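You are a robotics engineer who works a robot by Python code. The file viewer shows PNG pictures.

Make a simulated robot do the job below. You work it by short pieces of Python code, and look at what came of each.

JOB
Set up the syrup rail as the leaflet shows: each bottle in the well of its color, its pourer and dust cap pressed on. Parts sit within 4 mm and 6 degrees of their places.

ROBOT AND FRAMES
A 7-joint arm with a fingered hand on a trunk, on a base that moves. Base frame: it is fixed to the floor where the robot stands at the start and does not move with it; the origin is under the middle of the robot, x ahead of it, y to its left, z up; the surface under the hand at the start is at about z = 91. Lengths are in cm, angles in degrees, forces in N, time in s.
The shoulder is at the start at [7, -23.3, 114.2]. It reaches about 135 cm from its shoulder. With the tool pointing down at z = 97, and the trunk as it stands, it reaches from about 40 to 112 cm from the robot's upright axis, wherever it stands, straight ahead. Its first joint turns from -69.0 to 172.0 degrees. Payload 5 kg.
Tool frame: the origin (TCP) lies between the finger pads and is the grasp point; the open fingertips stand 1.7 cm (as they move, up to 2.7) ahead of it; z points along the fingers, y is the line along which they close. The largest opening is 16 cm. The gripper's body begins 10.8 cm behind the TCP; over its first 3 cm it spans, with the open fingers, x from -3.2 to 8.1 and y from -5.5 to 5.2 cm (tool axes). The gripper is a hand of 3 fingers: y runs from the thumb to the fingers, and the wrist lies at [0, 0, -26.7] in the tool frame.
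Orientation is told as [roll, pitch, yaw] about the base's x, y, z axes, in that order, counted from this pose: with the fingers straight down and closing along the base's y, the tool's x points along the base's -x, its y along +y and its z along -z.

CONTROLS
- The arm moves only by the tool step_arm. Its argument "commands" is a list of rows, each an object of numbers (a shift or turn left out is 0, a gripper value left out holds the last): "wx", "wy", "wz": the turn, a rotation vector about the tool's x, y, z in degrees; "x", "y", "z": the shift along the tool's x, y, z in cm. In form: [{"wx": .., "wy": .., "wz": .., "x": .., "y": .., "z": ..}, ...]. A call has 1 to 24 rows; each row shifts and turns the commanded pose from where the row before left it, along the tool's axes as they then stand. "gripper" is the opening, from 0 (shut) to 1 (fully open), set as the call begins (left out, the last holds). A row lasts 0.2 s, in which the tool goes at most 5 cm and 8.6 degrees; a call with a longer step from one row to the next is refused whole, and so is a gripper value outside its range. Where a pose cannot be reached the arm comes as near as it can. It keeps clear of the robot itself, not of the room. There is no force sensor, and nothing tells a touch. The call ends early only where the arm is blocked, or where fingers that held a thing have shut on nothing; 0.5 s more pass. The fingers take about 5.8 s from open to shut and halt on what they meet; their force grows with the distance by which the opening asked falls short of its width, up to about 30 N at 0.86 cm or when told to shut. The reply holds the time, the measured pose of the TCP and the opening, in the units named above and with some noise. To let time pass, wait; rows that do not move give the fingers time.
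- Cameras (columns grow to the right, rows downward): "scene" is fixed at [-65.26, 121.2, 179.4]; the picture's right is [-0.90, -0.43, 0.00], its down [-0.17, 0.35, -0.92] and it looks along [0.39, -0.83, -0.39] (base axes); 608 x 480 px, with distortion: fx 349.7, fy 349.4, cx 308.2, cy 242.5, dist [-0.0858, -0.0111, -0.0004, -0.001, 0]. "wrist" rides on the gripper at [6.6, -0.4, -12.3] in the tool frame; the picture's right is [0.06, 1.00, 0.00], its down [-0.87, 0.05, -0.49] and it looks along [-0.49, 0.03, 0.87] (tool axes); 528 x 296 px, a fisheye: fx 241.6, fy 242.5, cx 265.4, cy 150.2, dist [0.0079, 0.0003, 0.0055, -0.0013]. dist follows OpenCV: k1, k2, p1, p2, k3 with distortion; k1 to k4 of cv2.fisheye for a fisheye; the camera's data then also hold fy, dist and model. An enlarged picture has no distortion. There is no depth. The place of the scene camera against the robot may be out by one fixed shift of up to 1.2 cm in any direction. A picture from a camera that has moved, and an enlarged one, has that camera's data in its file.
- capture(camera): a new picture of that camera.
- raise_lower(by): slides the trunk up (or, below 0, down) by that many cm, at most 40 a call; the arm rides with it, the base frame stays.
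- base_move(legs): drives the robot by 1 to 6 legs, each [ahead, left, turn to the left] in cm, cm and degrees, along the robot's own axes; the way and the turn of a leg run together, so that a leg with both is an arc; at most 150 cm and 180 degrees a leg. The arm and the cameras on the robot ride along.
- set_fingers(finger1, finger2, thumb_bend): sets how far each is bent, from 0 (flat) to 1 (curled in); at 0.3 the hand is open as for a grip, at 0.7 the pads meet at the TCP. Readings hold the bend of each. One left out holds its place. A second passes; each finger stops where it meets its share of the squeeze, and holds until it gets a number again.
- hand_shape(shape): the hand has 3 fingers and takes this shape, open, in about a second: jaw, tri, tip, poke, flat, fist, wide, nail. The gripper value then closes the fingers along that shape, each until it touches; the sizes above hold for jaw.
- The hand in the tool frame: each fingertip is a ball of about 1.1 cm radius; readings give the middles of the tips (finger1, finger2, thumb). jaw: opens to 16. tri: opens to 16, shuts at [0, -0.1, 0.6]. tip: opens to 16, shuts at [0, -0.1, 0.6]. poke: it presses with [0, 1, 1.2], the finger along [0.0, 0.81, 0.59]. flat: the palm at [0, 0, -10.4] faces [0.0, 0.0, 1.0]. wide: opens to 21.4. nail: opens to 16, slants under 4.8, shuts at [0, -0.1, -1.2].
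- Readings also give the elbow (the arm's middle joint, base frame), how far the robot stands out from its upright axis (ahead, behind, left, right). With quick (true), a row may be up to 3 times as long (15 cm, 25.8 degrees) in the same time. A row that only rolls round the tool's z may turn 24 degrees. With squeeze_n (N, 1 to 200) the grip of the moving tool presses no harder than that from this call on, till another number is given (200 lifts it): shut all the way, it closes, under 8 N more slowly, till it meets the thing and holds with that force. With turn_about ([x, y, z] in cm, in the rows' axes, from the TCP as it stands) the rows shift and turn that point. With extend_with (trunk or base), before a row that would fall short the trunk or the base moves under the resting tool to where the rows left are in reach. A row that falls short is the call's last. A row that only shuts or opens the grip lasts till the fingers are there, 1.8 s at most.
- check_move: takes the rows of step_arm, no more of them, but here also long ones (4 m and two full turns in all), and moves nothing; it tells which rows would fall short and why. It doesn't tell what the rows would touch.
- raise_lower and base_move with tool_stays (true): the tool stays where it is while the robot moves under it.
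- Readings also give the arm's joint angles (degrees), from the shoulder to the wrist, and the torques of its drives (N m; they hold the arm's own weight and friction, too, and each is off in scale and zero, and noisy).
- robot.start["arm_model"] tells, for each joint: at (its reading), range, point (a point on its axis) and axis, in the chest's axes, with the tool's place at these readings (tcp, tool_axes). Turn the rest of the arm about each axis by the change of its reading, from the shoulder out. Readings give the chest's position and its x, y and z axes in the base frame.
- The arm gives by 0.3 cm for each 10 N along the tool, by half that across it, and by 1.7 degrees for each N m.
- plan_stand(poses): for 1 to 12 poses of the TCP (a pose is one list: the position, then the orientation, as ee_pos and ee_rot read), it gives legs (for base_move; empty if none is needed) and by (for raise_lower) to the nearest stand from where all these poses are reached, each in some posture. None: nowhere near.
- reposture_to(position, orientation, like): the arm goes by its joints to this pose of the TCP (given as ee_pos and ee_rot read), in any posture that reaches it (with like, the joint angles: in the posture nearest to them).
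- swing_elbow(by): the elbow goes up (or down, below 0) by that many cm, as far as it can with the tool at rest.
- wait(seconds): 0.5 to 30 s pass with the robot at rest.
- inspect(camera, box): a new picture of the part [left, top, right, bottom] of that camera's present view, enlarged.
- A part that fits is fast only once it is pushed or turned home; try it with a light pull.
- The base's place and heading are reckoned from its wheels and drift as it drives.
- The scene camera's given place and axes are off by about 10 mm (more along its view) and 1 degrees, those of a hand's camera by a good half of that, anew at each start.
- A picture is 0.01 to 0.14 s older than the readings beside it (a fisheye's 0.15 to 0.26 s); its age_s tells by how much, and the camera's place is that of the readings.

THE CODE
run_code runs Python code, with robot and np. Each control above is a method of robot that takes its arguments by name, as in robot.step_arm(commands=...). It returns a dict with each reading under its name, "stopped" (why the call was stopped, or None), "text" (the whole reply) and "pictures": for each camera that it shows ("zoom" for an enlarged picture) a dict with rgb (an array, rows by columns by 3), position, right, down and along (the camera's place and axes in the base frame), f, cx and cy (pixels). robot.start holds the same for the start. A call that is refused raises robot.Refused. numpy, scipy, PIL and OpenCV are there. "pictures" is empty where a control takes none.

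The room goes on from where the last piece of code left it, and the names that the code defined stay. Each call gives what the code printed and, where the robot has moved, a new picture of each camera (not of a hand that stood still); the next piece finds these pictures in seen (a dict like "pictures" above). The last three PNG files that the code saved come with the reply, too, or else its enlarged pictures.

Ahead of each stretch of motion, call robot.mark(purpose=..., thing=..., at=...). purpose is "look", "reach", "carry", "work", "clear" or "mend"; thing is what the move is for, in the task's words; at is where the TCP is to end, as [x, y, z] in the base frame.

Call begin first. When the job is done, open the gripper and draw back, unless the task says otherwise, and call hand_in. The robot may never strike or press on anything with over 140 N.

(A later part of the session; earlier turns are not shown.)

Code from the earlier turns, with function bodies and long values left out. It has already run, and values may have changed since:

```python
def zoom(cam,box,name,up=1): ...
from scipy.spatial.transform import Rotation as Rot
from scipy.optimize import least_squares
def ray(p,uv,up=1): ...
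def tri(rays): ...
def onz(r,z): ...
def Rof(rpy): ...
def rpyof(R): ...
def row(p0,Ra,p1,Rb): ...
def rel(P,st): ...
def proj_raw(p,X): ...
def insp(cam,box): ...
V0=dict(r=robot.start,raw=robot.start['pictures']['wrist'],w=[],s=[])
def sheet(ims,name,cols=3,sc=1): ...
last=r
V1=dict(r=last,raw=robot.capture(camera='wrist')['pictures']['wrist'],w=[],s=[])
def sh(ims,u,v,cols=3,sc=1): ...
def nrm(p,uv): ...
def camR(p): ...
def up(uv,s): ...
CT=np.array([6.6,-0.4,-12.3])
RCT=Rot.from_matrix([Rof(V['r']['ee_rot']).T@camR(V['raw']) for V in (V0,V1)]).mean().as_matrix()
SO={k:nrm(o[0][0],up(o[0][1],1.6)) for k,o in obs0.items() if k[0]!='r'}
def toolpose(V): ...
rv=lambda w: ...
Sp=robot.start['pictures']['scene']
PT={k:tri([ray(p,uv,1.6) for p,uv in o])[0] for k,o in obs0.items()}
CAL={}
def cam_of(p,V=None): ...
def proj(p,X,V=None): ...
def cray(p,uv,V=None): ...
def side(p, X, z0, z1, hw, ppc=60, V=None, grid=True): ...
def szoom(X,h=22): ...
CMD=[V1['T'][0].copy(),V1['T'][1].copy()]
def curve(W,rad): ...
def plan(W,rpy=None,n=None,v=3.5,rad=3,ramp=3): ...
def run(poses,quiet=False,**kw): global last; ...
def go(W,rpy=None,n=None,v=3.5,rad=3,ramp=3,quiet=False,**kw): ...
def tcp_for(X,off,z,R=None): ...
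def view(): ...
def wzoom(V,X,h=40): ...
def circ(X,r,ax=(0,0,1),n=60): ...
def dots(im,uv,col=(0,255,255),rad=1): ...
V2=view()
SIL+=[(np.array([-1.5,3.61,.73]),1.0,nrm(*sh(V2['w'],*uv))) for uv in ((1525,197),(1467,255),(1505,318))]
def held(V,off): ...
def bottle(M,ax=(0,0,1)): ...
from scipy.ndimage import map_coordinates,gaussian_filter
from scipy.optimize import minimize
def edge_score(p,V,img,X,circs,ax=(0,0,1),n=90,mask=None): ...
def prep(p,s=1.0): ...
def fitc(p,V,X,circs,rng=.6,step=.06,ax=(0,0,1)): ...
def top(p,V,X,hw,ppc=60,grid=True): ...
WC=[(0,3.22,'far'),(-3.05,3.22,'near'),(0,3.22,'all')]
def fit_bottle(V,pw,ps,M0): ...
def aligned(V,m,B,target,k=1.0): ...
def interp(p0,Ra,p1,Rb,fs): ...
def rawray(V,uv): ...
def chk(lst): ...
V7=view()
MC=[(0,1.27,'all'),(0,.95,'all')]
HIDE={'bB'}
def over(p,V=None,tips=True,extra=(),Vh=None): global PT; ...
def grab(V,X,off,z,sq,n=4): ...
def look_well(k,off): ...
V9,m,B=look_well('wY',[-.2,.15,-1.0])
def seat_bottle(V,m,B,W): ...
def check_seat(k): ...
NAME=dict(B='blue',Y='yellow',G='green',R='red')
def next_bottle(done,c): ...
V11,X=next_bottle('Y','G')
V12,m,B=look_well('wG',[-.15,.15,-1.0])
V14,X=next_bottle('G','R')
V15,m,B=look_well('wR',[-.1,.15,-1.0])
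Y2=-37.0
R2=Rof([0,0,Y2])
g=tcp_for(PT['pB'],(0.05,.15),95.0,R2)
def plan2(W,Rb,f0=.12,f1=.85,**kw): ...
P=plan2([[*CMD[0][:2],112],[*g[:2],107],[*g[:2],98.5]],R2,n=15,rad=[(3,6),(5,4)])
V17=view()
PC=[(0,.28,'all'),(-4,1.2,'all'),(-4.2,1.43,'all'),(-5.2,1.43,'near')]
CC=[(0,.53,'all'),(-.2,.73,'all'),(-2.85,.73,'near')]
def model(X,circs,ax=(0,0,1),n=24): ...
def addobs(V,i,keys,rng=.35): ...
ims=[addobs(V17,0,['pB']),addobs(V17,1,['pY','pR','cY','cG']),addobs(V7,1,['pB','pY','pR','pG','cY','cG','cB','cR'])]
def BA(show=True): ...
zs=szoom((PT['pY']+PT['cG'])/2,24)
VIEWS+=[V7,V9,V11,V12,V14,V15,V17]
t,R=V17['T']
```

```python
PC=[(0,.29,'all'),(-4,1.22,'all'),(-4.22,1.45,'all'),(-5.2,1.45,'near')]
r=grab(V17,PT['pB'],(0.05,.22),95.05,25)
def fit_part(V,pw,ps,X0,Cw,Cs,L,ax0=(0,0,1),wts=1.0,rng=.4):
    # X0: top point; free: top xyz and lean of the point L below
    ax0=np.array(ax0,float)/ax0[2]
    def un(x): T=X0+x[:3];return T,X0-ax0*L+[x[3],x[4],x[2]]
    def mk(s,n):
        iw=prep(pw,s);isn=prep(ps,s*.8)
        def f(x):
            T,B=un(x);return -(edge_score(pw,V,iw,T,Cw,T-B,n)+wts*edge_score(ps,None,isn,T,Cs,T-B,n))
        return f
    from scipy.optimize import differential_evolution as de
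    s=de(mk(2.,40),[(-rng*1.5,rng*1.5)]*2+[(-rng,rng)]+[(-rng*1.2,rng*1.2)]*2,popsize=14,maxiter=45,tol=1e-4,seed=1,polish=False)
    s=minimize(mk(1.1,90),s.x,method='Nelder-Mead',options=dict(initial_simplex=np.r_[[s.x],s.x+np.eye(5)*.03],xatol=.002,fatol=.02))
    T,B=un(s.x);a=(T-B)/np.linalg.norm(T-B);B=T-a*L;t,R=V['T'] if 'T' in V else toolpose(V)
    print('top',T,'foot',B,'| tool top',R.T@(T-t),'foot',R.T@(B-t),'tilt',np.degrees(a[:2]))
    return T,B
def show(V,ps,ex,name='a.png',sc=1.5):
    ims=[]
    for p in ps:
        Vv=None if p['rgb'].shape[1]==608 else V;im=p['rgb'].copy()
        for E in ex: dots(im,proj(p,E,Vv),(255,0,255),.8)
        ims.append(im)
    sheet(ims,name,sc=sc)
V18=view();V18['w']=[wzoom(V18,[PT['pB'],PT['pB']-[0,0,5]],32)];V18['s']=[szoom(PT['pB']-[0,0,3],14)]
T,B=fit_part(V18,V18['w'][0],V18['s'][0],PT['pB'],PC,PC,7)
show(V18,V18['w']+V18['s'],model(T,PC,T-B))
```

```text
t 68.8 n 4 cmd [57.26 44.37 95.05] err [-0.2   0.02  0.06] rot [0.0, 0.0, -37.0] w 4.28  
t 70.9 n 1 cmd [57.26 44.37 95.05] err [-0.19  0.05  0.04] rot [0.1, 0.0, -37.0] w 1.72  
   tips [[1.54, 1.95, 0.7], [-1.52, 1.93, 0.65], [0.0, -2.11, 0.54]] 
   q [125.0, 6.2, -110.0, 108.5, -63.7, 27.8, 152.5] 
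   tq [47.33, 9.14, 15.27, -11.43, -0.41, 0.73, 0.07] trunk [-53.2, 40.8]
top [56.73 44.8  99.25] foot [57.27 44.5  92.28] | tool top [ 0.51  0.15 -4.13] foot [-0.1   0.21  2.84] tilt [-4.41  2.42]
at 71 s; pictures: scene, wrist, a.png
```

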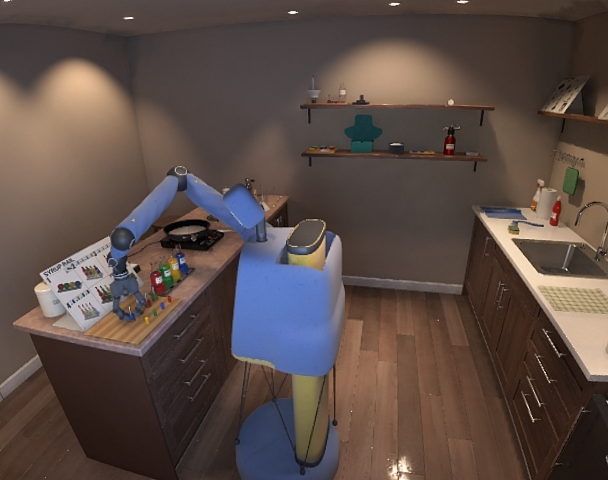

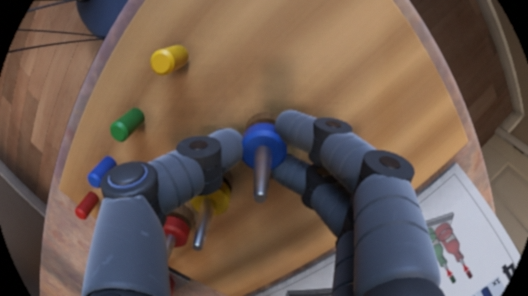

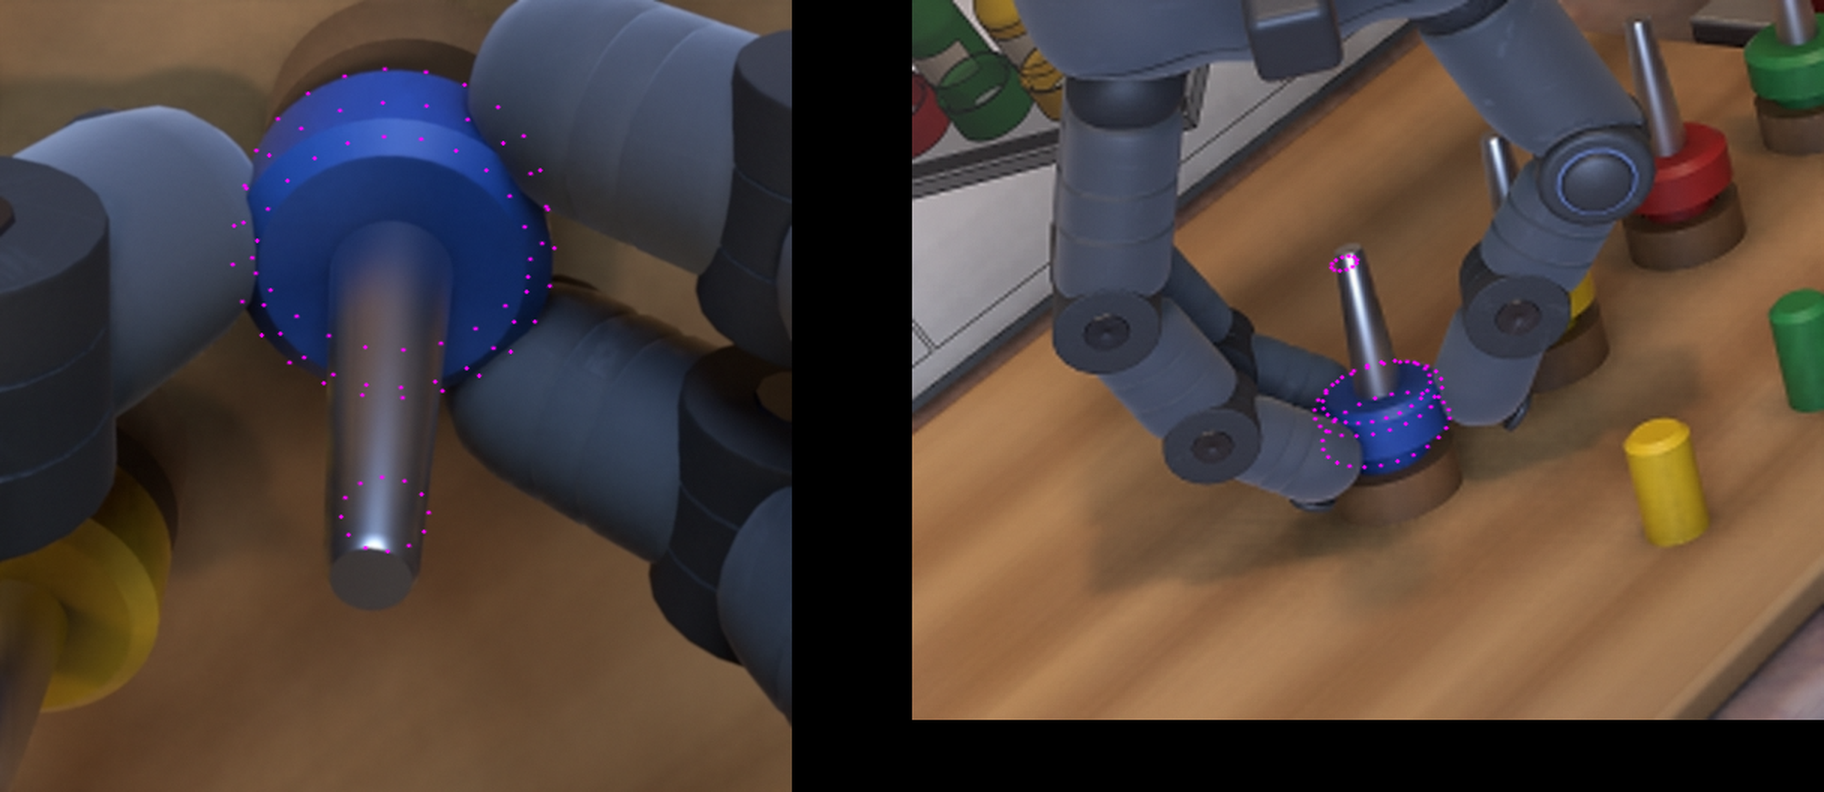

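```python
def edge_score(p,V,img,X,circs,ax=(0,0,1),n=90,mask=None):
    c,_=cam_of(p,V);ax=np.array(ax,float)/np.linalg.norm(ax);U=[];N=[]
    for dz,r_,part in circs:
        C=np.array(X)+ax*dz;P=circ(C,r_,ax,n);uv=proj(p,P,V)
        t=np.roll(uv,-1,0)-np.roll(uv,1,0);nn=np.c_[t[:,1],-t[:,0]]/np.linalg.norm(t,axis=1)[:,None]
        f=np.sum((P-C)*(c-P),1)
        m=np.ones(n,bool) if part=='all' else (f>0 if part=='near' else f<0)
        U.append(uv[m]);N.append(nn[m])
    U=np.concatenate(U);N=np.concatenate(N);s=img[3]*1.6+1.2
    o=np.array([-s-.8,-s+.8,-.8,.8,s-.8,s+.8]);Q=U[None]+o[:,None,None]*N[None]
    A=np.array([map_coordinates(ch,[Q[...,1],Q[...,0]],order=1,mode='nearest') for ch in img[:3]])
    G=A[:,1::2]-A[:,0::2];g=np.linalg.norm(G,axis=0)
    e=np.maximum(g[1]-.5*(g[0]+g[2]),0)
    return np.sum(e/(e+4))*3
def prep(p,s=1.0): return [gaussian_filter(p['rgb'][...,i].astype(float),s) for i in range(3)]+[s]
def fit_pourer(V,pw,ps,T0,rng=.5,Cs=None):
    Cs=Cs or PC
    C=fitc(pw,V,T0-[0,0,4.2],[(d+4.2,r_,q) for d,r_,q in PC[1:3]],.3,.025)
    T=fitc(pw,V,C+[0,0,4.2],PC[:1],rng,.02)
    c,_=cam_of(pw,V);dT=(T-c)/(T-c)[2];dC=(C-c)/(C-c)[2];iw=prep(pw,1.2);isn=prep(ps,1.)
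    def un(x): return T+dT*x[0]+[x[1],x[2],0],C+dC*x[0]+[x[3],x[4],0]
    def f(x):
        a,b=un(x);return -edge_score(pw,V,iw,a,PC,a-b)
    s=minimize(f,np.zeros(5),method='Nelder-Mead',options=dict(initial_simplex=np.r_[[np.zeros(5)],np.diag([.1,.015,.015,.015,.015])],xatol=.002,fatol=.02))
    T,C=un(s.x);a=(T-C)/np.linalg.norm(T-C);B=T-a*7;t,R=V['T'] if 'T' in V else toolpose(V)
    print('top',T,'foot',B,'| tool top',R.T@(T-t),'foot',R.T@(B-t),'tilt',np.degrees(a[:2]))
    d=scene_off(ps,T,a,Cs);print('scene sees it off by (right, up)',d)
    return T,B
def scene_off(ps,T,a,Cs,rng=.35):
    isn=prep(ps,1.);d=T-CAL['sp'];d[2]=0;d/=np.linalg.norm(d);e=np.array([d[1],-d[0],0]);G=np.arange(-rng,rng+.01,.025)
    return np.array(max((edge_score(ps,None,isn,T+e*u+[0,0,v],Cs,a,60),u,v) for u in G for v in G)[1:])
T,B=fit_pourer(V18,V18['w'][0],V18['s'][0],PT['pB'])
show(V18,V18['w']+V18['s'],model(T,PC,T-B))
T_,B_=fit_pourer(V17,V17['w'][0],V17['s'][0],PT['pB'])
```

```text
top [57.24 44.34 99.1 ] foot [57.14 44.65 92.11] | tool top [-0.17  0.09 -3.98] foot [0.09 0.25 3.01] tilt [ 0.87 -2.52]
scene sees it off by (right, up) [0.05 0.15]
top [57.23 44.57 99.03] foot [57.21 44.6  92.03] | tool top [-0.39  0.17 -0.57] foot [-0.35  0.17  6.43] tilt [ 0.17 -0.24]
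scene sees it off by (right, up) [0.   0.13]
at 71 s; pictures: a.png
```

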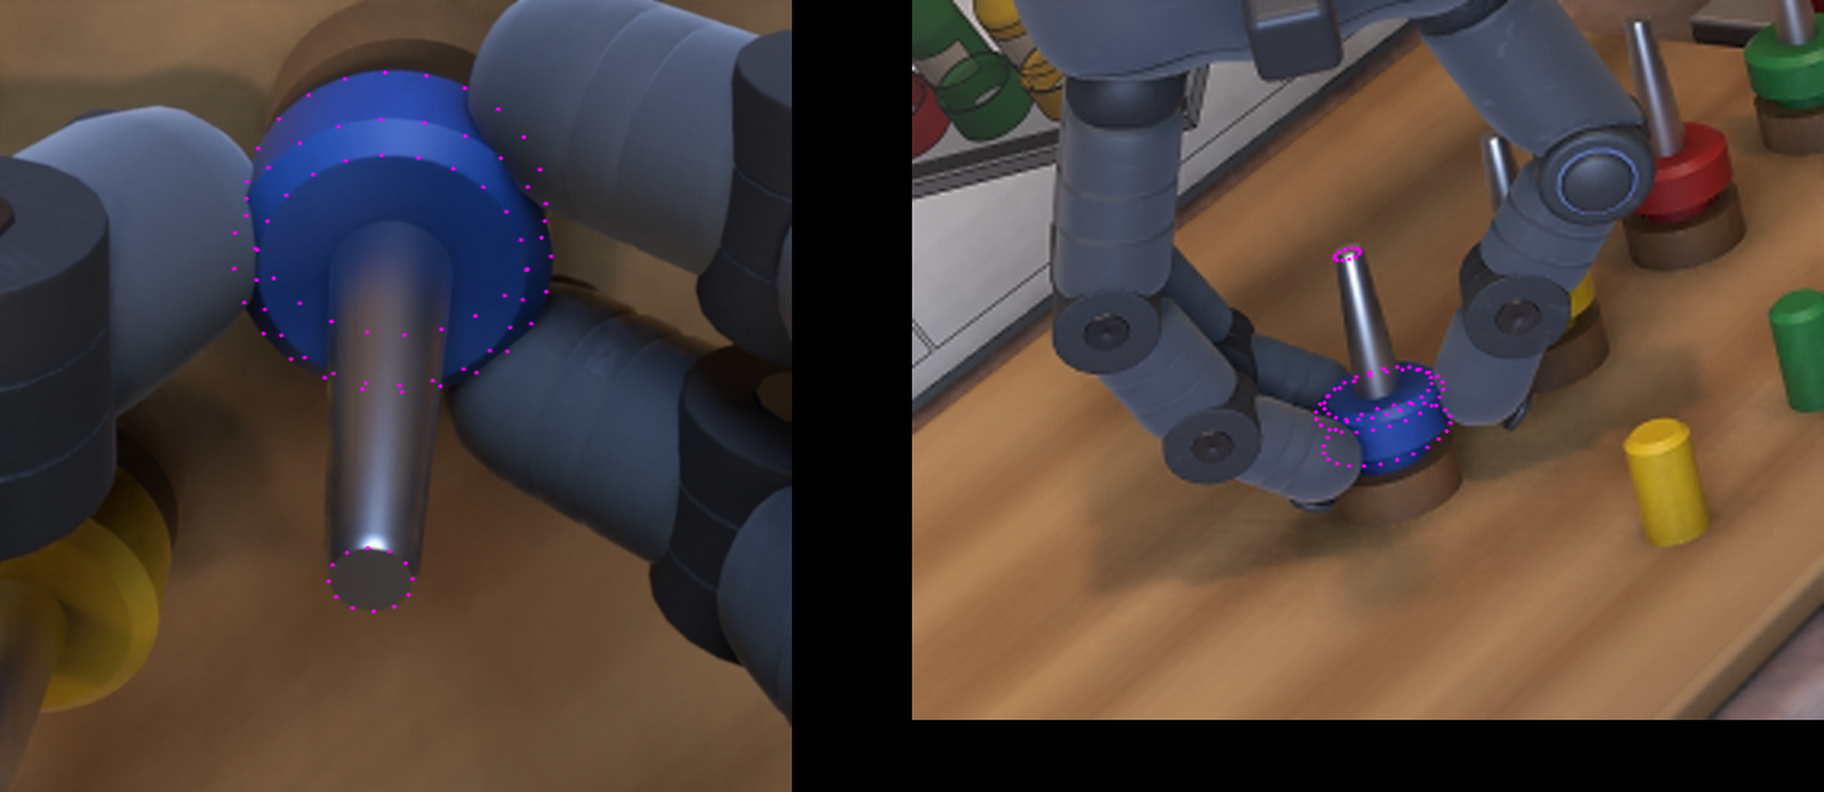

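```python
PC=[(0,.29,'all'),(-4,1.21,'all'),(-4.22,1.436,'all'),(-5.2,1.436,'near')]
HIDE.add('pB')
for c_,d in dict(B=(.05,.08),Y=(.08,-.05),G=(.03,.05),R=(0,0)).items(): PT['m'+c_]=np.r_[PT['w'+c_][:2]+d,107.17]
g=tcp_for(PT['mB'],(0,.22),111.4,R2)
robot.mark(purpose='carry',thing='blue pourer',at=[*g[:2],108.3])
r=go([[*CMD[0][:2],113.5],[*g[:2],113.5],g],v=4.4,rad=[(10,10),(8,2)])
def look_mouth(c_,top):
    V=view();T0=held(V,top);V['w']=[wzoom(V,[T0,T0-[0,0,8]],26)];V['s']=[szoom(T0-[0,0,5],14)]
    T,B=fit_pourer(V,V['w'][0],V['s'][0],T0)
    M=fitc(V['w'][0],V,PT['m'+c_],[(0,1.27,'near'),(0,.95,'near')],.35,.025)
    print('mouth',M,M-PT['m'+c_],'scene off',scene_off(V['s'][0],M,(0,0,1),MC),'to go',M-B)
    show(V,V['w']+V['s'],model(T,PC+[(-7,.8,'near')],T-B)+model(M,MC))
    return V,T,B,M
V19,T,B,M=look_mouth('B',[0.05,.2,-4.1])
sheet([side(V19['s'][0],B,105,116.5,2.5,80)],'b.png')
```

```text
t 74.9 n 18 cmd [ 71.28  -1.47 111.4 ] err [-0.21  0.25  0.15] rot [0.0, 0.2, -36.9] w 1.67  
   tips [[1.56, 1.7, 0.69], [-1.57, 1.84, 0.56], [0.0, -2.11, 0.54]] 
   q [150.4, 42.6, -133.5, 112.0, -78.2, 38.6, 106.7] 
   tq [36.58, -18.52, 14.94, -13.58, -0.28, 0.62, 0.09] trunk [-53.2, 40.8]
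top [ 71.27  -1.2  115.62] foot [ 71.25  -1.04 108.62] | tool top [-0.01  0.13 -4.07] foot [0.08 0.22 2.92] tilt [ 0.18 -1.26]
scene sees it off by (right, up) [ 0.15 -0.1 ]
mouth [ 71.45  -1.23 107.17] [0.03 0.06 0.  ] scene off [ 0.08 -0.07] to go [ 0.2  -0.19 -1.45]
at 75 s; pictures: scene, wrist, a.png, b.png
```

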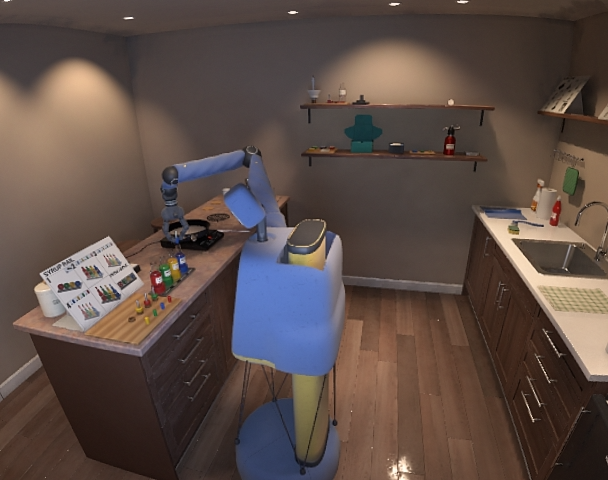

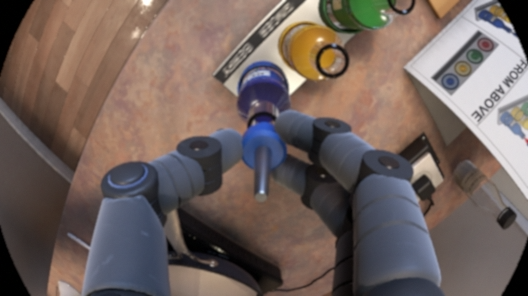

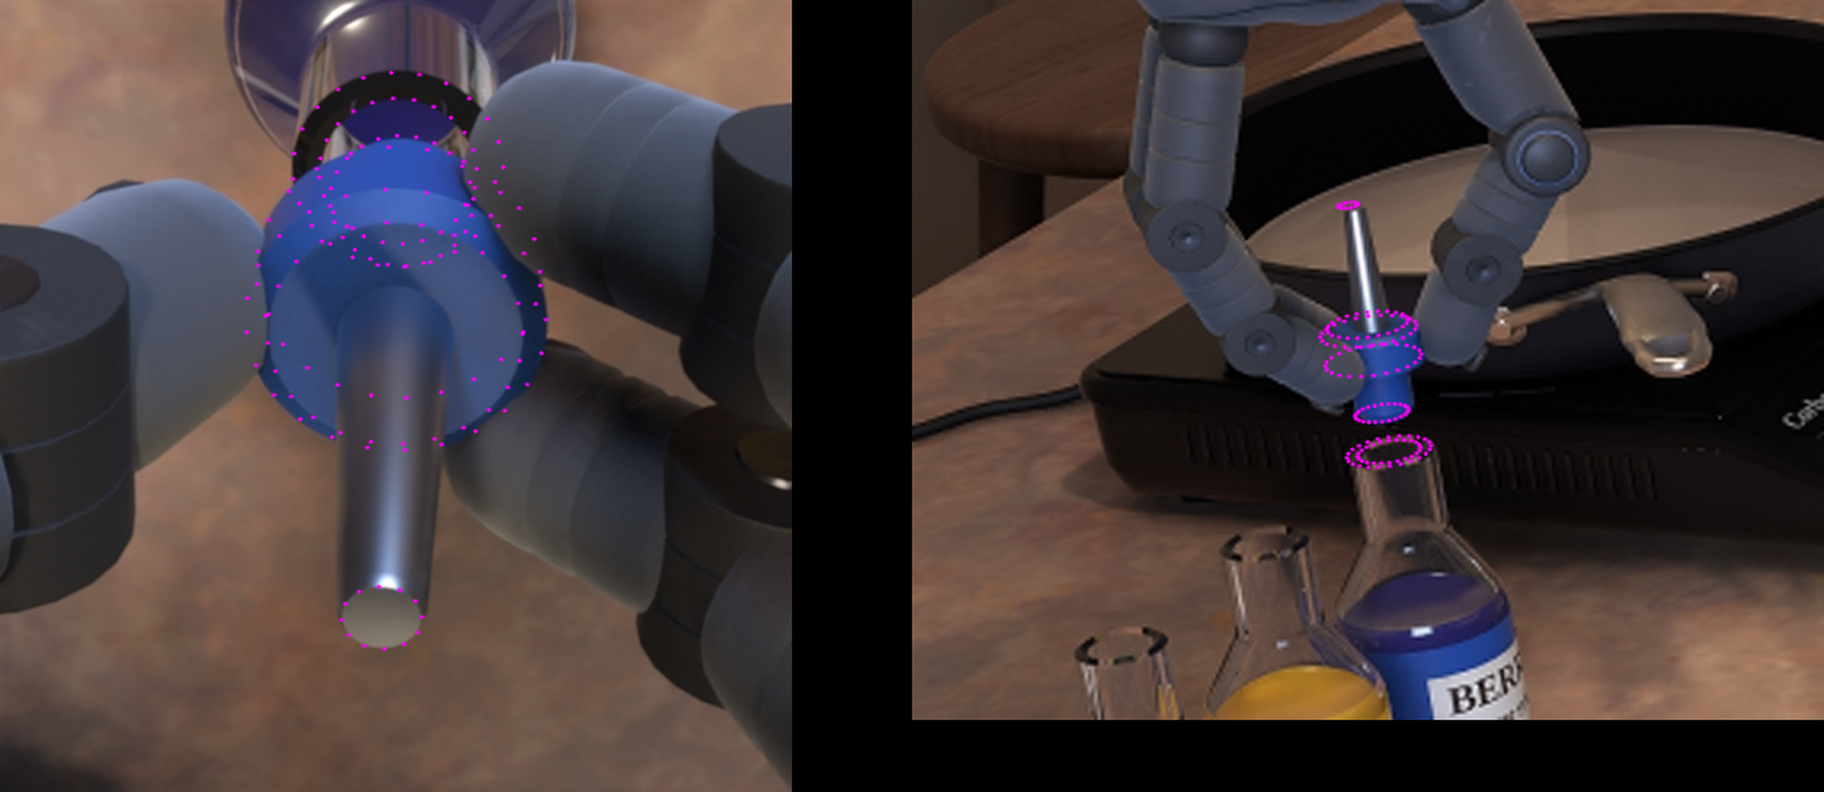

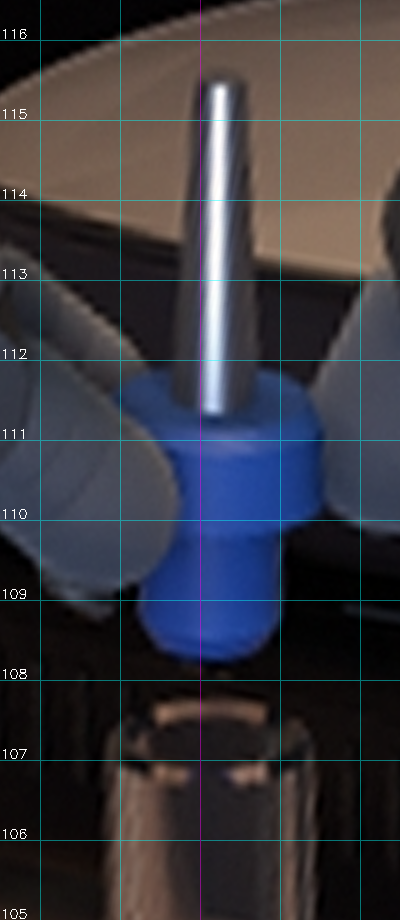

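```python
AM=robot.start['arm_model']
def jac(r):
    dq=np.radians(np.array(r['joint angles'])-AM['at']);P=np.array(AM['point']+[AM['tcp']],float);A=np.array(AM['axis'],float)
    for i in range(7):
        Q=Rot.from_rotvec(A[i]*dq[i]).as_matrix();P[i+1:]=(P[i+1:]-P[i])@Q.T+P[i];A[i+1:]=A[i+1:]@Q.T
    C=np.array(r['chest axes']);return (np.cross(A,P[7]-P[:7])/100)@C
def force(r,ref):
    d=np.array(r['joint torques'])-ref['joint torques'];J=jac(r);w=1/np.array([1.5,1.2,.8,.8,.3,.2,.2])
    F=-np.linalg.lstsq(J*w[:,None],d*w,rcond=None)[0];print('   force on the tool',F);return F
q,Q=aligned(V19,T,B,M+[0,0,.3]);ref=last
r=run(interp(CMD[0],CMD[1],q,Q,(.35,.75,1))+[(q-[0,0,d],Q) for d in (.25,.6,1.0,1.4,1.8,2.1)]);force(r,ref)
def look_seat(M,L=5.2):
    V=view();T0=M+[0,0,L];V['w']=[wzoom(V,[T0,T0-[0,0,8]],26)];V['s']=[szoom(T0-[0,0,4],14)]
    T,B=fit_pourer(V,V['w'][0],V['s'][0],T0+[0,0,.1]);print('above home by',T-T0)
    show(V,V['w']+V['s'],model(T,PC,T-B));sheet([side(V['s'][0],M,103.5,114,2.5,80)],'b.png');return V,T,B
V20,T,B=look_seat(M)
```

```text
t 77.2 n 9 cmd [ 71.47  -1.59 108.16] err [-0.28 -0.02  0.36] rot [-0.9, -1.2, -37.0] w 1.68  
   tips [[1.56, 1.7, 0.69], [-1.57, 1.84, 0.56], [0.0, -2.11, 0.54]] 
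   q [148.8, 42.7, -134.4, 114.0, -76.6, 35.4, 108.6] 
   tq [34.03, -17.55, 13.04, -11.94, -0.44, 0.73, 0.08] trunk [-53.2, 40.8]
   force on the tool [0.55 0.53 4.74]
top [ 71.31  -1.52 112.52] foot [ 71.35  -1.45 105.52] | tool top [-0.06  0.05 -4.08] foot [0.1  0.23 2.91] tilt [-0.31 -0.55]
scene sees it off by (right, up) [ 0.1  -0.07]
above home by [-0.13 -0.29  0.15]
at 77 s; pictures: scene, wrist, a.png, b.png
```

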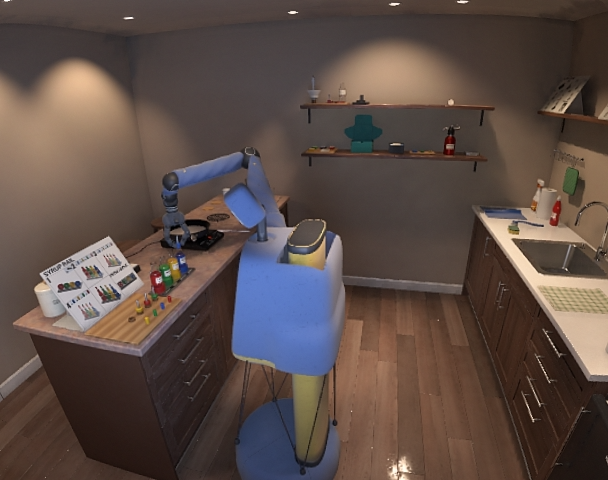

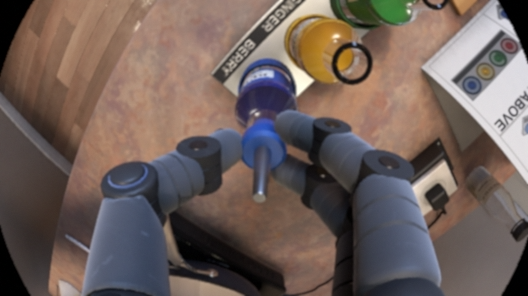

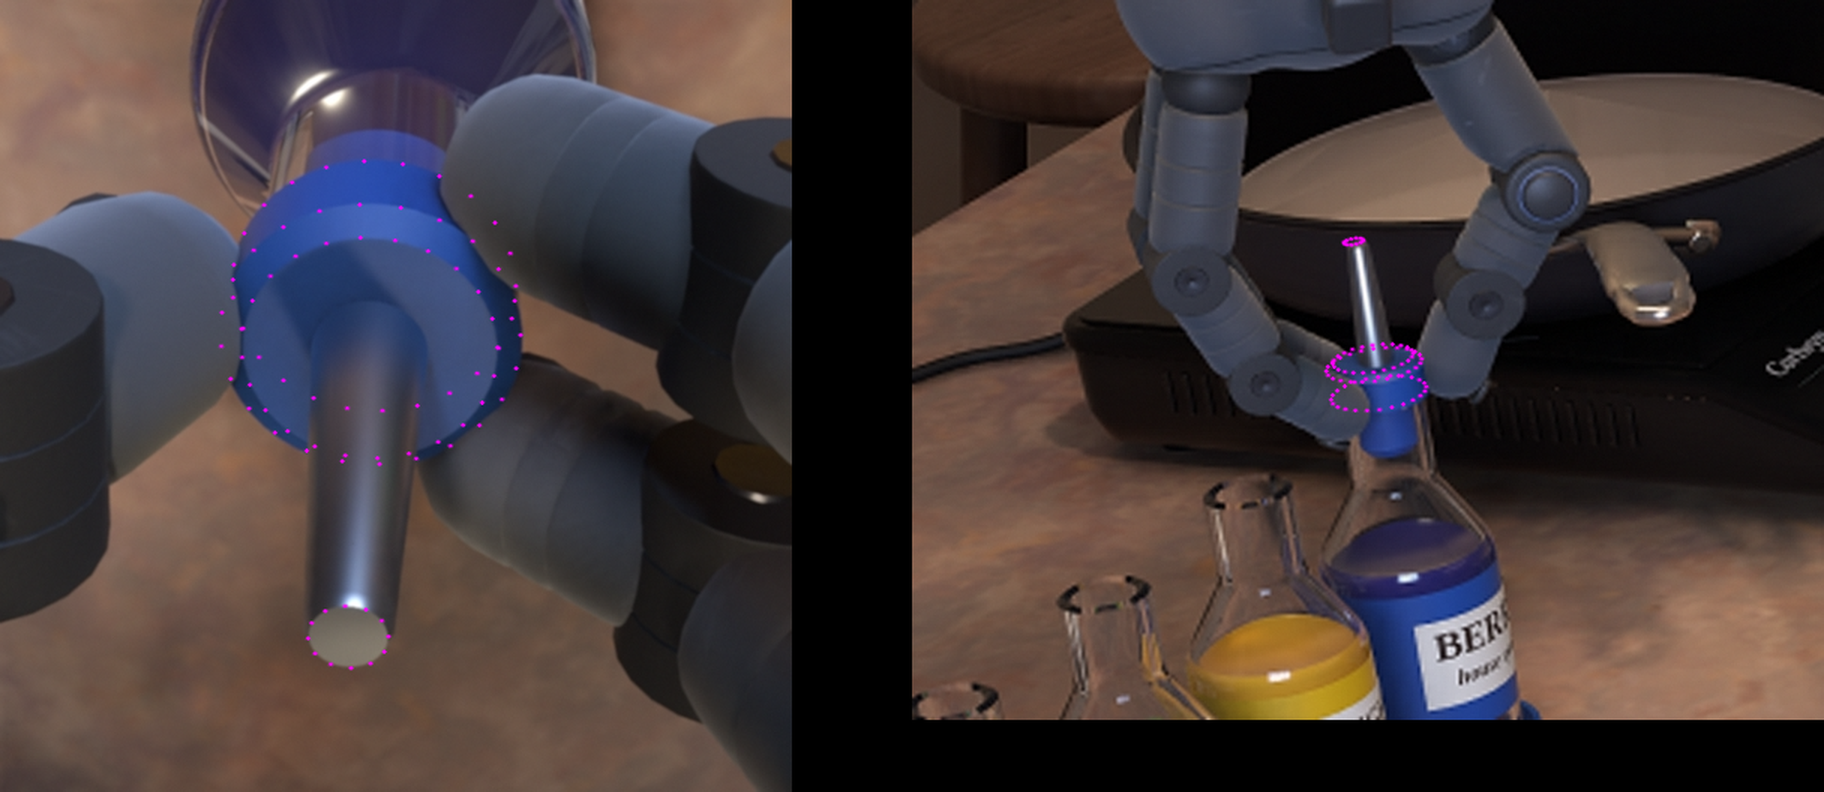

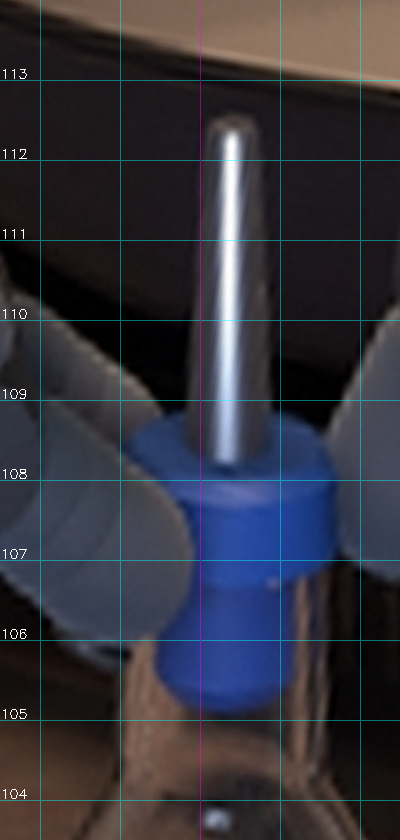

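```python
robot.mark(purpose='work',thing='blue pourer',at=(CMD[0]+[.1,.13,-.2]).tolist())
r=run(interp(CMD[0],CMD[1],CMD[0]+[.1,.13,-.65],CMD[1],(.3,.65,1,1)));force(r,ref)
V21,T,B=look_seat(M)
sheet([side(V['s'][0],M,103.5,114,2.5,80) for V in (V19,V20,V21)],'b.png')
```

```text
t 78.1 n 4 cmd [ 71.57  -1.46 107.51] err [-0.34  0.01  0.78] rot [-0.7, -1.2, -37.0] w 1.66  
   tips [[1.56, 1.7, 0.69], [-1.57, 1.84, 0.56], [-0.06, -1.94, 0.54]] 
   q [148.4, 42.7, -134.3, 113.9, -76.4, 35.1, 108.7] 
   tq [26.91, -17.4, 11.19, -9.01, -0.04, 0.63, -0.02] trunk [-53.2, 40.8]
   force on the tool [-0.16 -0.94 14.4 ]
top [ 71.34  -1.27 112.39] foot [ 71.32  -1.24 105.39] | tool top [-0.08  0.14 -4.14] foot [0.12 0.24 2.85] tilt [ 0.16 -0.3 ]
scene sees it off by (right, up) [ 0.05 -0.05]
above home by [-0.11 -0.04  0.02]
at 78 s; pictures: scene, wrist, a.png, b.png
```

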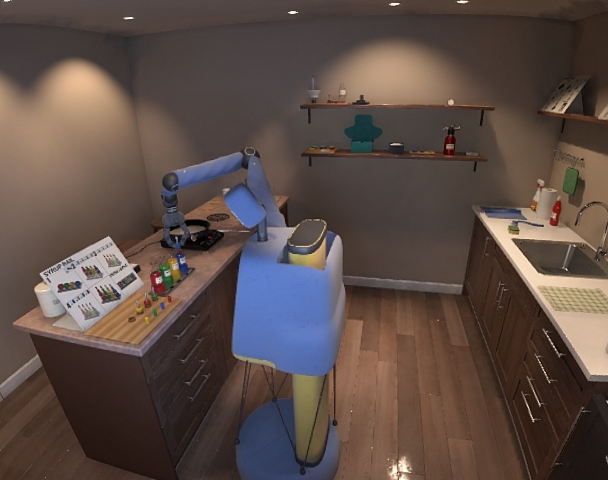

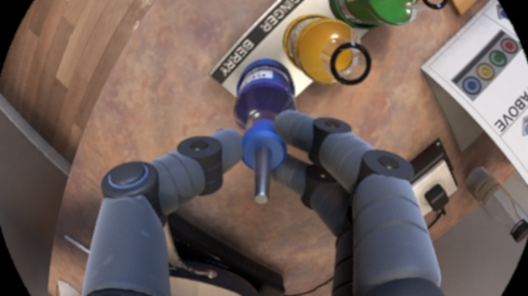

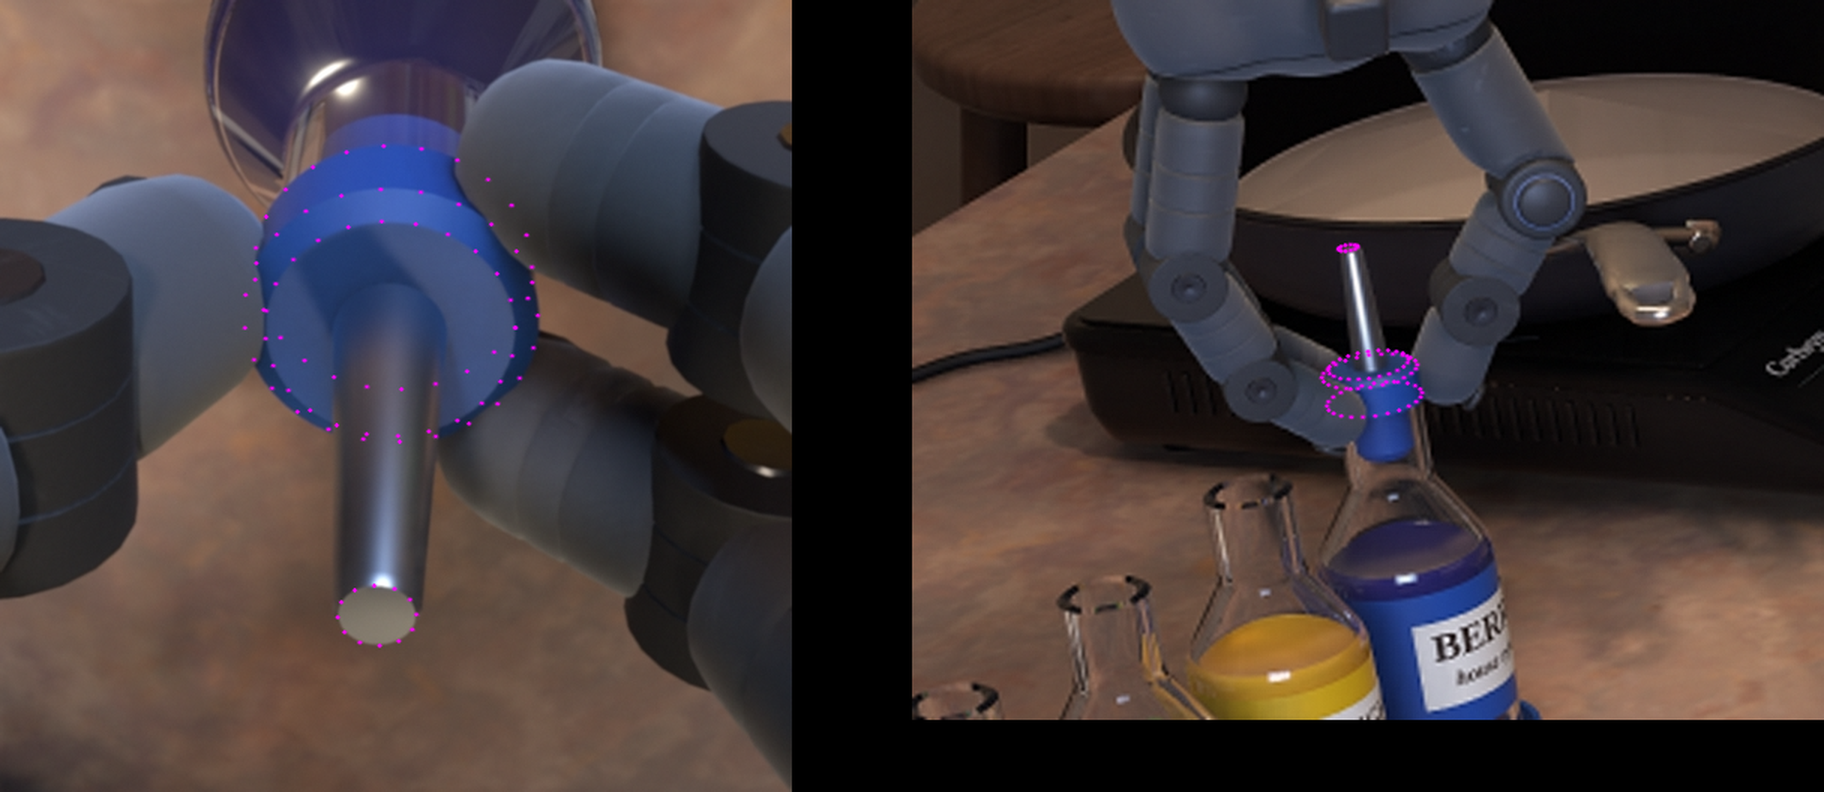

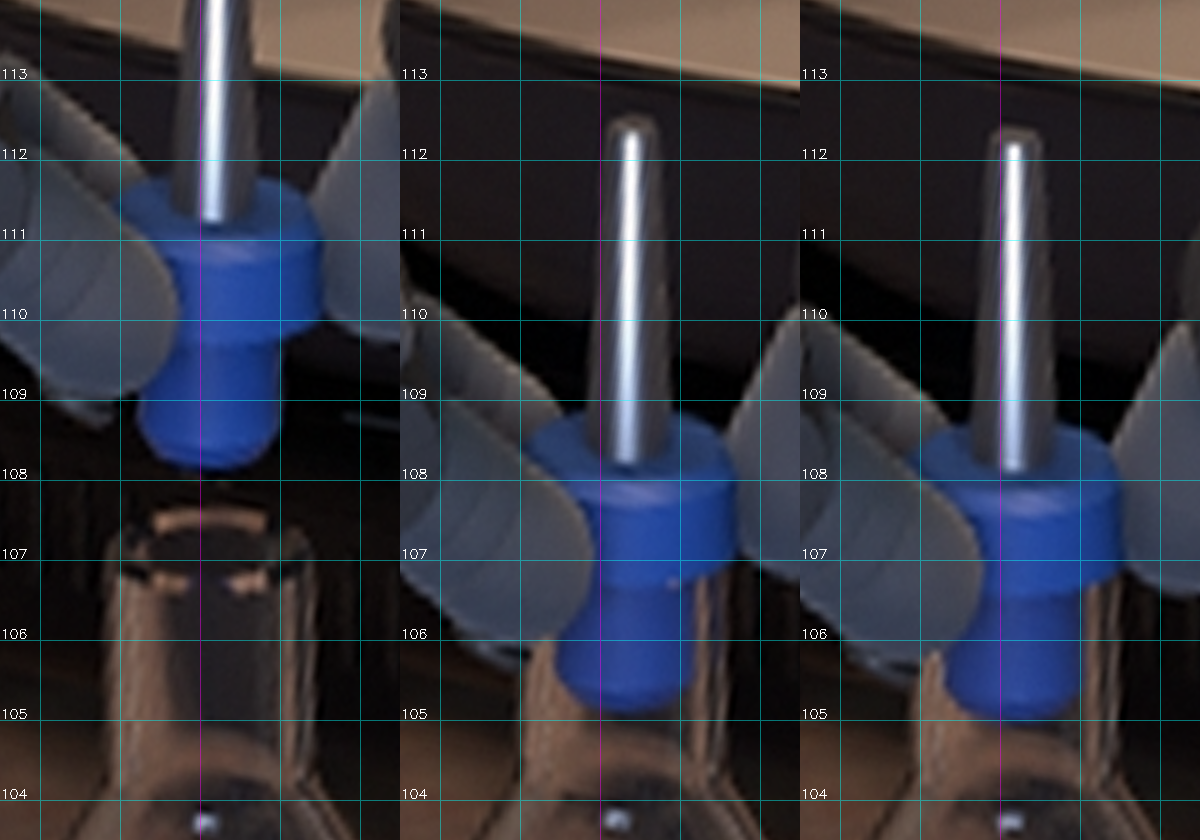

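```python
robot.mark(purpose='work',thing='blue pourer',at=(CMD[0]+[0,0,1.1]).tolist())
r=run(interp(CMD[0],CMD[1],CMD[0]+[-.04,0,1.1],CMD[1],(.4,.8,1)));force(r,ref)
V22,T,B=look_seat(M)
sheet([side(V['s'][0],M,100,114,3,60) for V in (V21,V22)],'b.png')
```

```text
t 79.1 n 3 cmd [ 71.53  -1.46 108.61] err [-0.24 -0.09  0.06] rot [-1.0, -1.2, -37.1] w 1.63  
   tips [[1.56, 1.7, 0.69], [-1.57, 1.84, 0.56], [-0.06, -1.94, 0.54]] 
   q [148.6, 42.6, -134.0, 113.7, -77.0, 35.5, 108.5] 
   tq [39.78, -19.92, 15.88, -13.83, -0.27, 0.64, 0.03] trunk [-53.2, 40.8]
   force on the tool [ 0.29 -0.13 -3.32]
top [ 71.42  -1.34 112.6 ] foot [ 71.43  -1.39 105.6 ] | tool top [-0.03  0.16 -4.05] foot [0.08 0.23 2.95] tilt [-0.09  0.41]
scene sees it off by (right, up) [ 0.03 -0.1 ]
above home by [-0.03 -0.11  0.23]
at 79 s; pictures: scene, wrist, a.png, b.png
```

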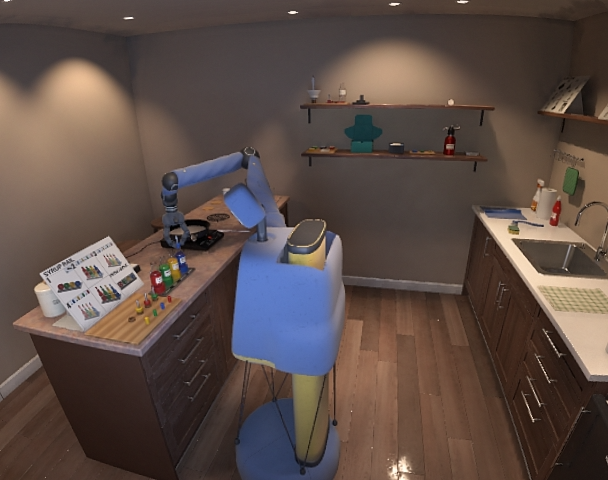

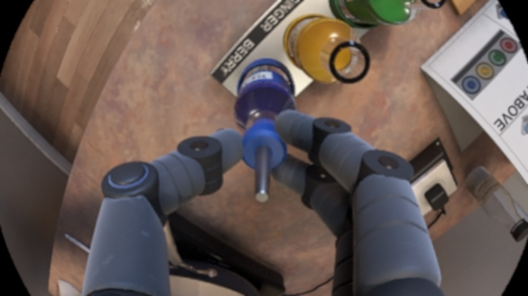

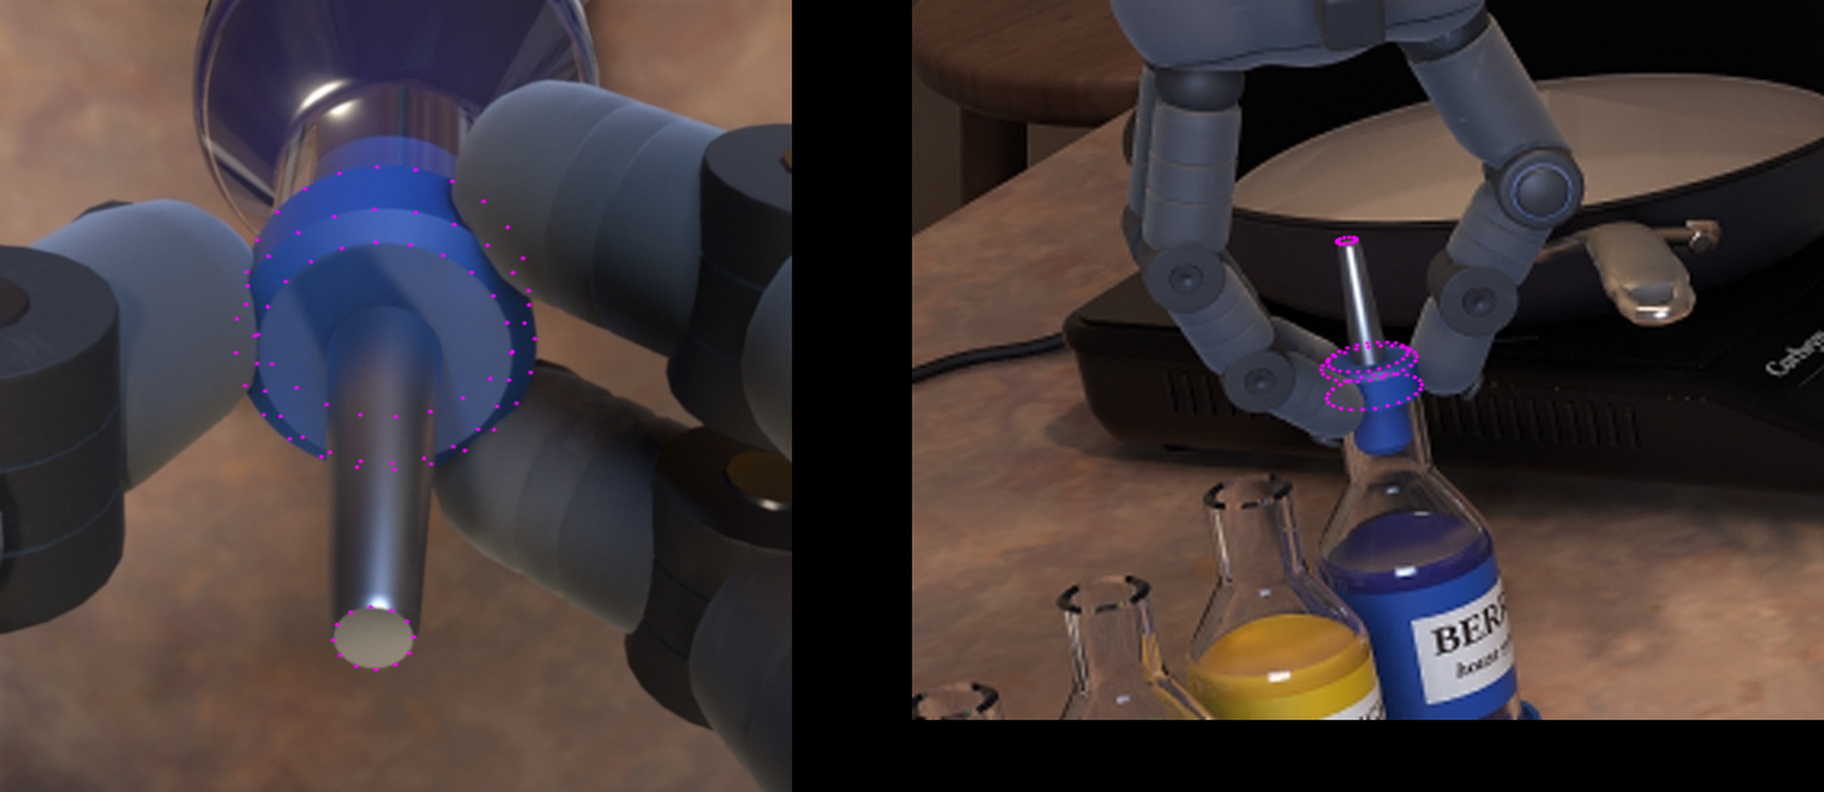

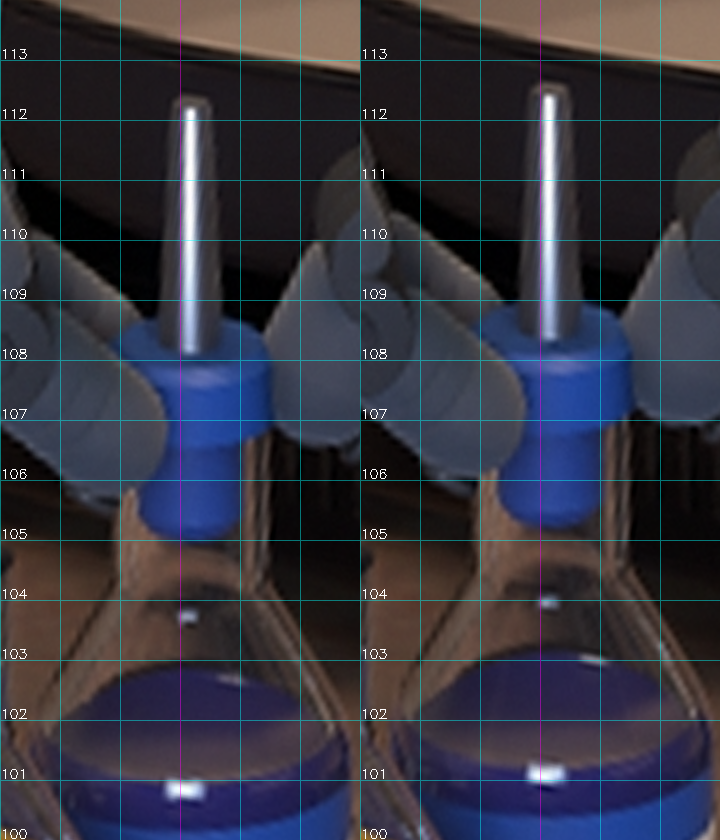

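```python
def next_pourer(done,c_,down=.5,ztop=115.5,zmid=108):
    run(interp(CMD[0],CMD[1],CMD[0]-[0,0,down],CMD[1],(.6,1)),quiet=True)
    robot.mark(purpose='clear',thing=NAME[done]+' pourer',at=[*CMD[0][:2],ztop])
    run([(CMD[0],CMD[1])],gripper=0.27,quiet=True)
    g=tcp_for(PT['p'+c_],(0.05,.22),95.05,R2)+[.15,0,0]
    robot.mark(purpose='reach',thing=NAME[c_]+' pourer',at=g.tolist())
    go([[*CMD[0][:2],ztop],[*g[:2],zmid],[*g[:2],98.5]],R2,v=4.5,rad=[(3.5,8),(6,5)])
    return look_pourer(c_,done)
def look_pourer(c_,done):
    k='p'+c_;V=view();V['w']=[wzoom(V,[PT[k],PT[k]-[0,0,5]],32)];V['s']=[szoom(PT[k]-[0,0,2],14),szoom(PT['m'+done],18)]
    T,B=fit_pourer(V,V['w'][0],V['s'][0],PT[k]);print('vs model',T-PT[k])
    show(V,V['w']+V['s'],model(T,PC,T-B),sc=1.05)
    return V,T+(B-T)*4.6/7
V23,X=next_pourer('B','Y',zmid=111)
```

```text
t 79.9 n 2 cmd [ 71.53  -1.46 108.11] err [-0.27 -0.02  0.33] rot [-1.0, -1.2, -37.1] w 1.6  
t 81.0 n 1 cmd [ 71.53  -1.46 108.11] err [-0.26 -0.03  0.2 ] rot [-0.9, -1.2, -37.0] w 4.31  
t 84.6 n 16 cmd [58.5  38.79 98.5 ] err [-0.35  0.02  0.2 ] rot [-0.1, -0.2, -37.0] w 4.36  
   tips [[1.53, 3.15, 0.67], [-1.47, 3.28, 0.68], [-0.04, -3.47, 0.53]] 
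   q [130.3, 11.2, -112.7, 112.4, -62.0, 31.0, 150.9] 
   tq [45.82, 6.81, 15.19, -12.12, 0.23, 0.76, 0.18] trunk [-53.2, 40.8]
top [58.45 39.18 98.78] foot [58.44 39.2  91.78] | tool top [ 0.03  0.42 -0.13] foot [0.07 0.44 6.87] tilt [ 0.05 -0.16]
scene sees it off by (right, up) [0.35 0.18]
vs model [ 0.01  0.18 -0.39]
at 85 s; pictures: scene, wrist, a.png
```

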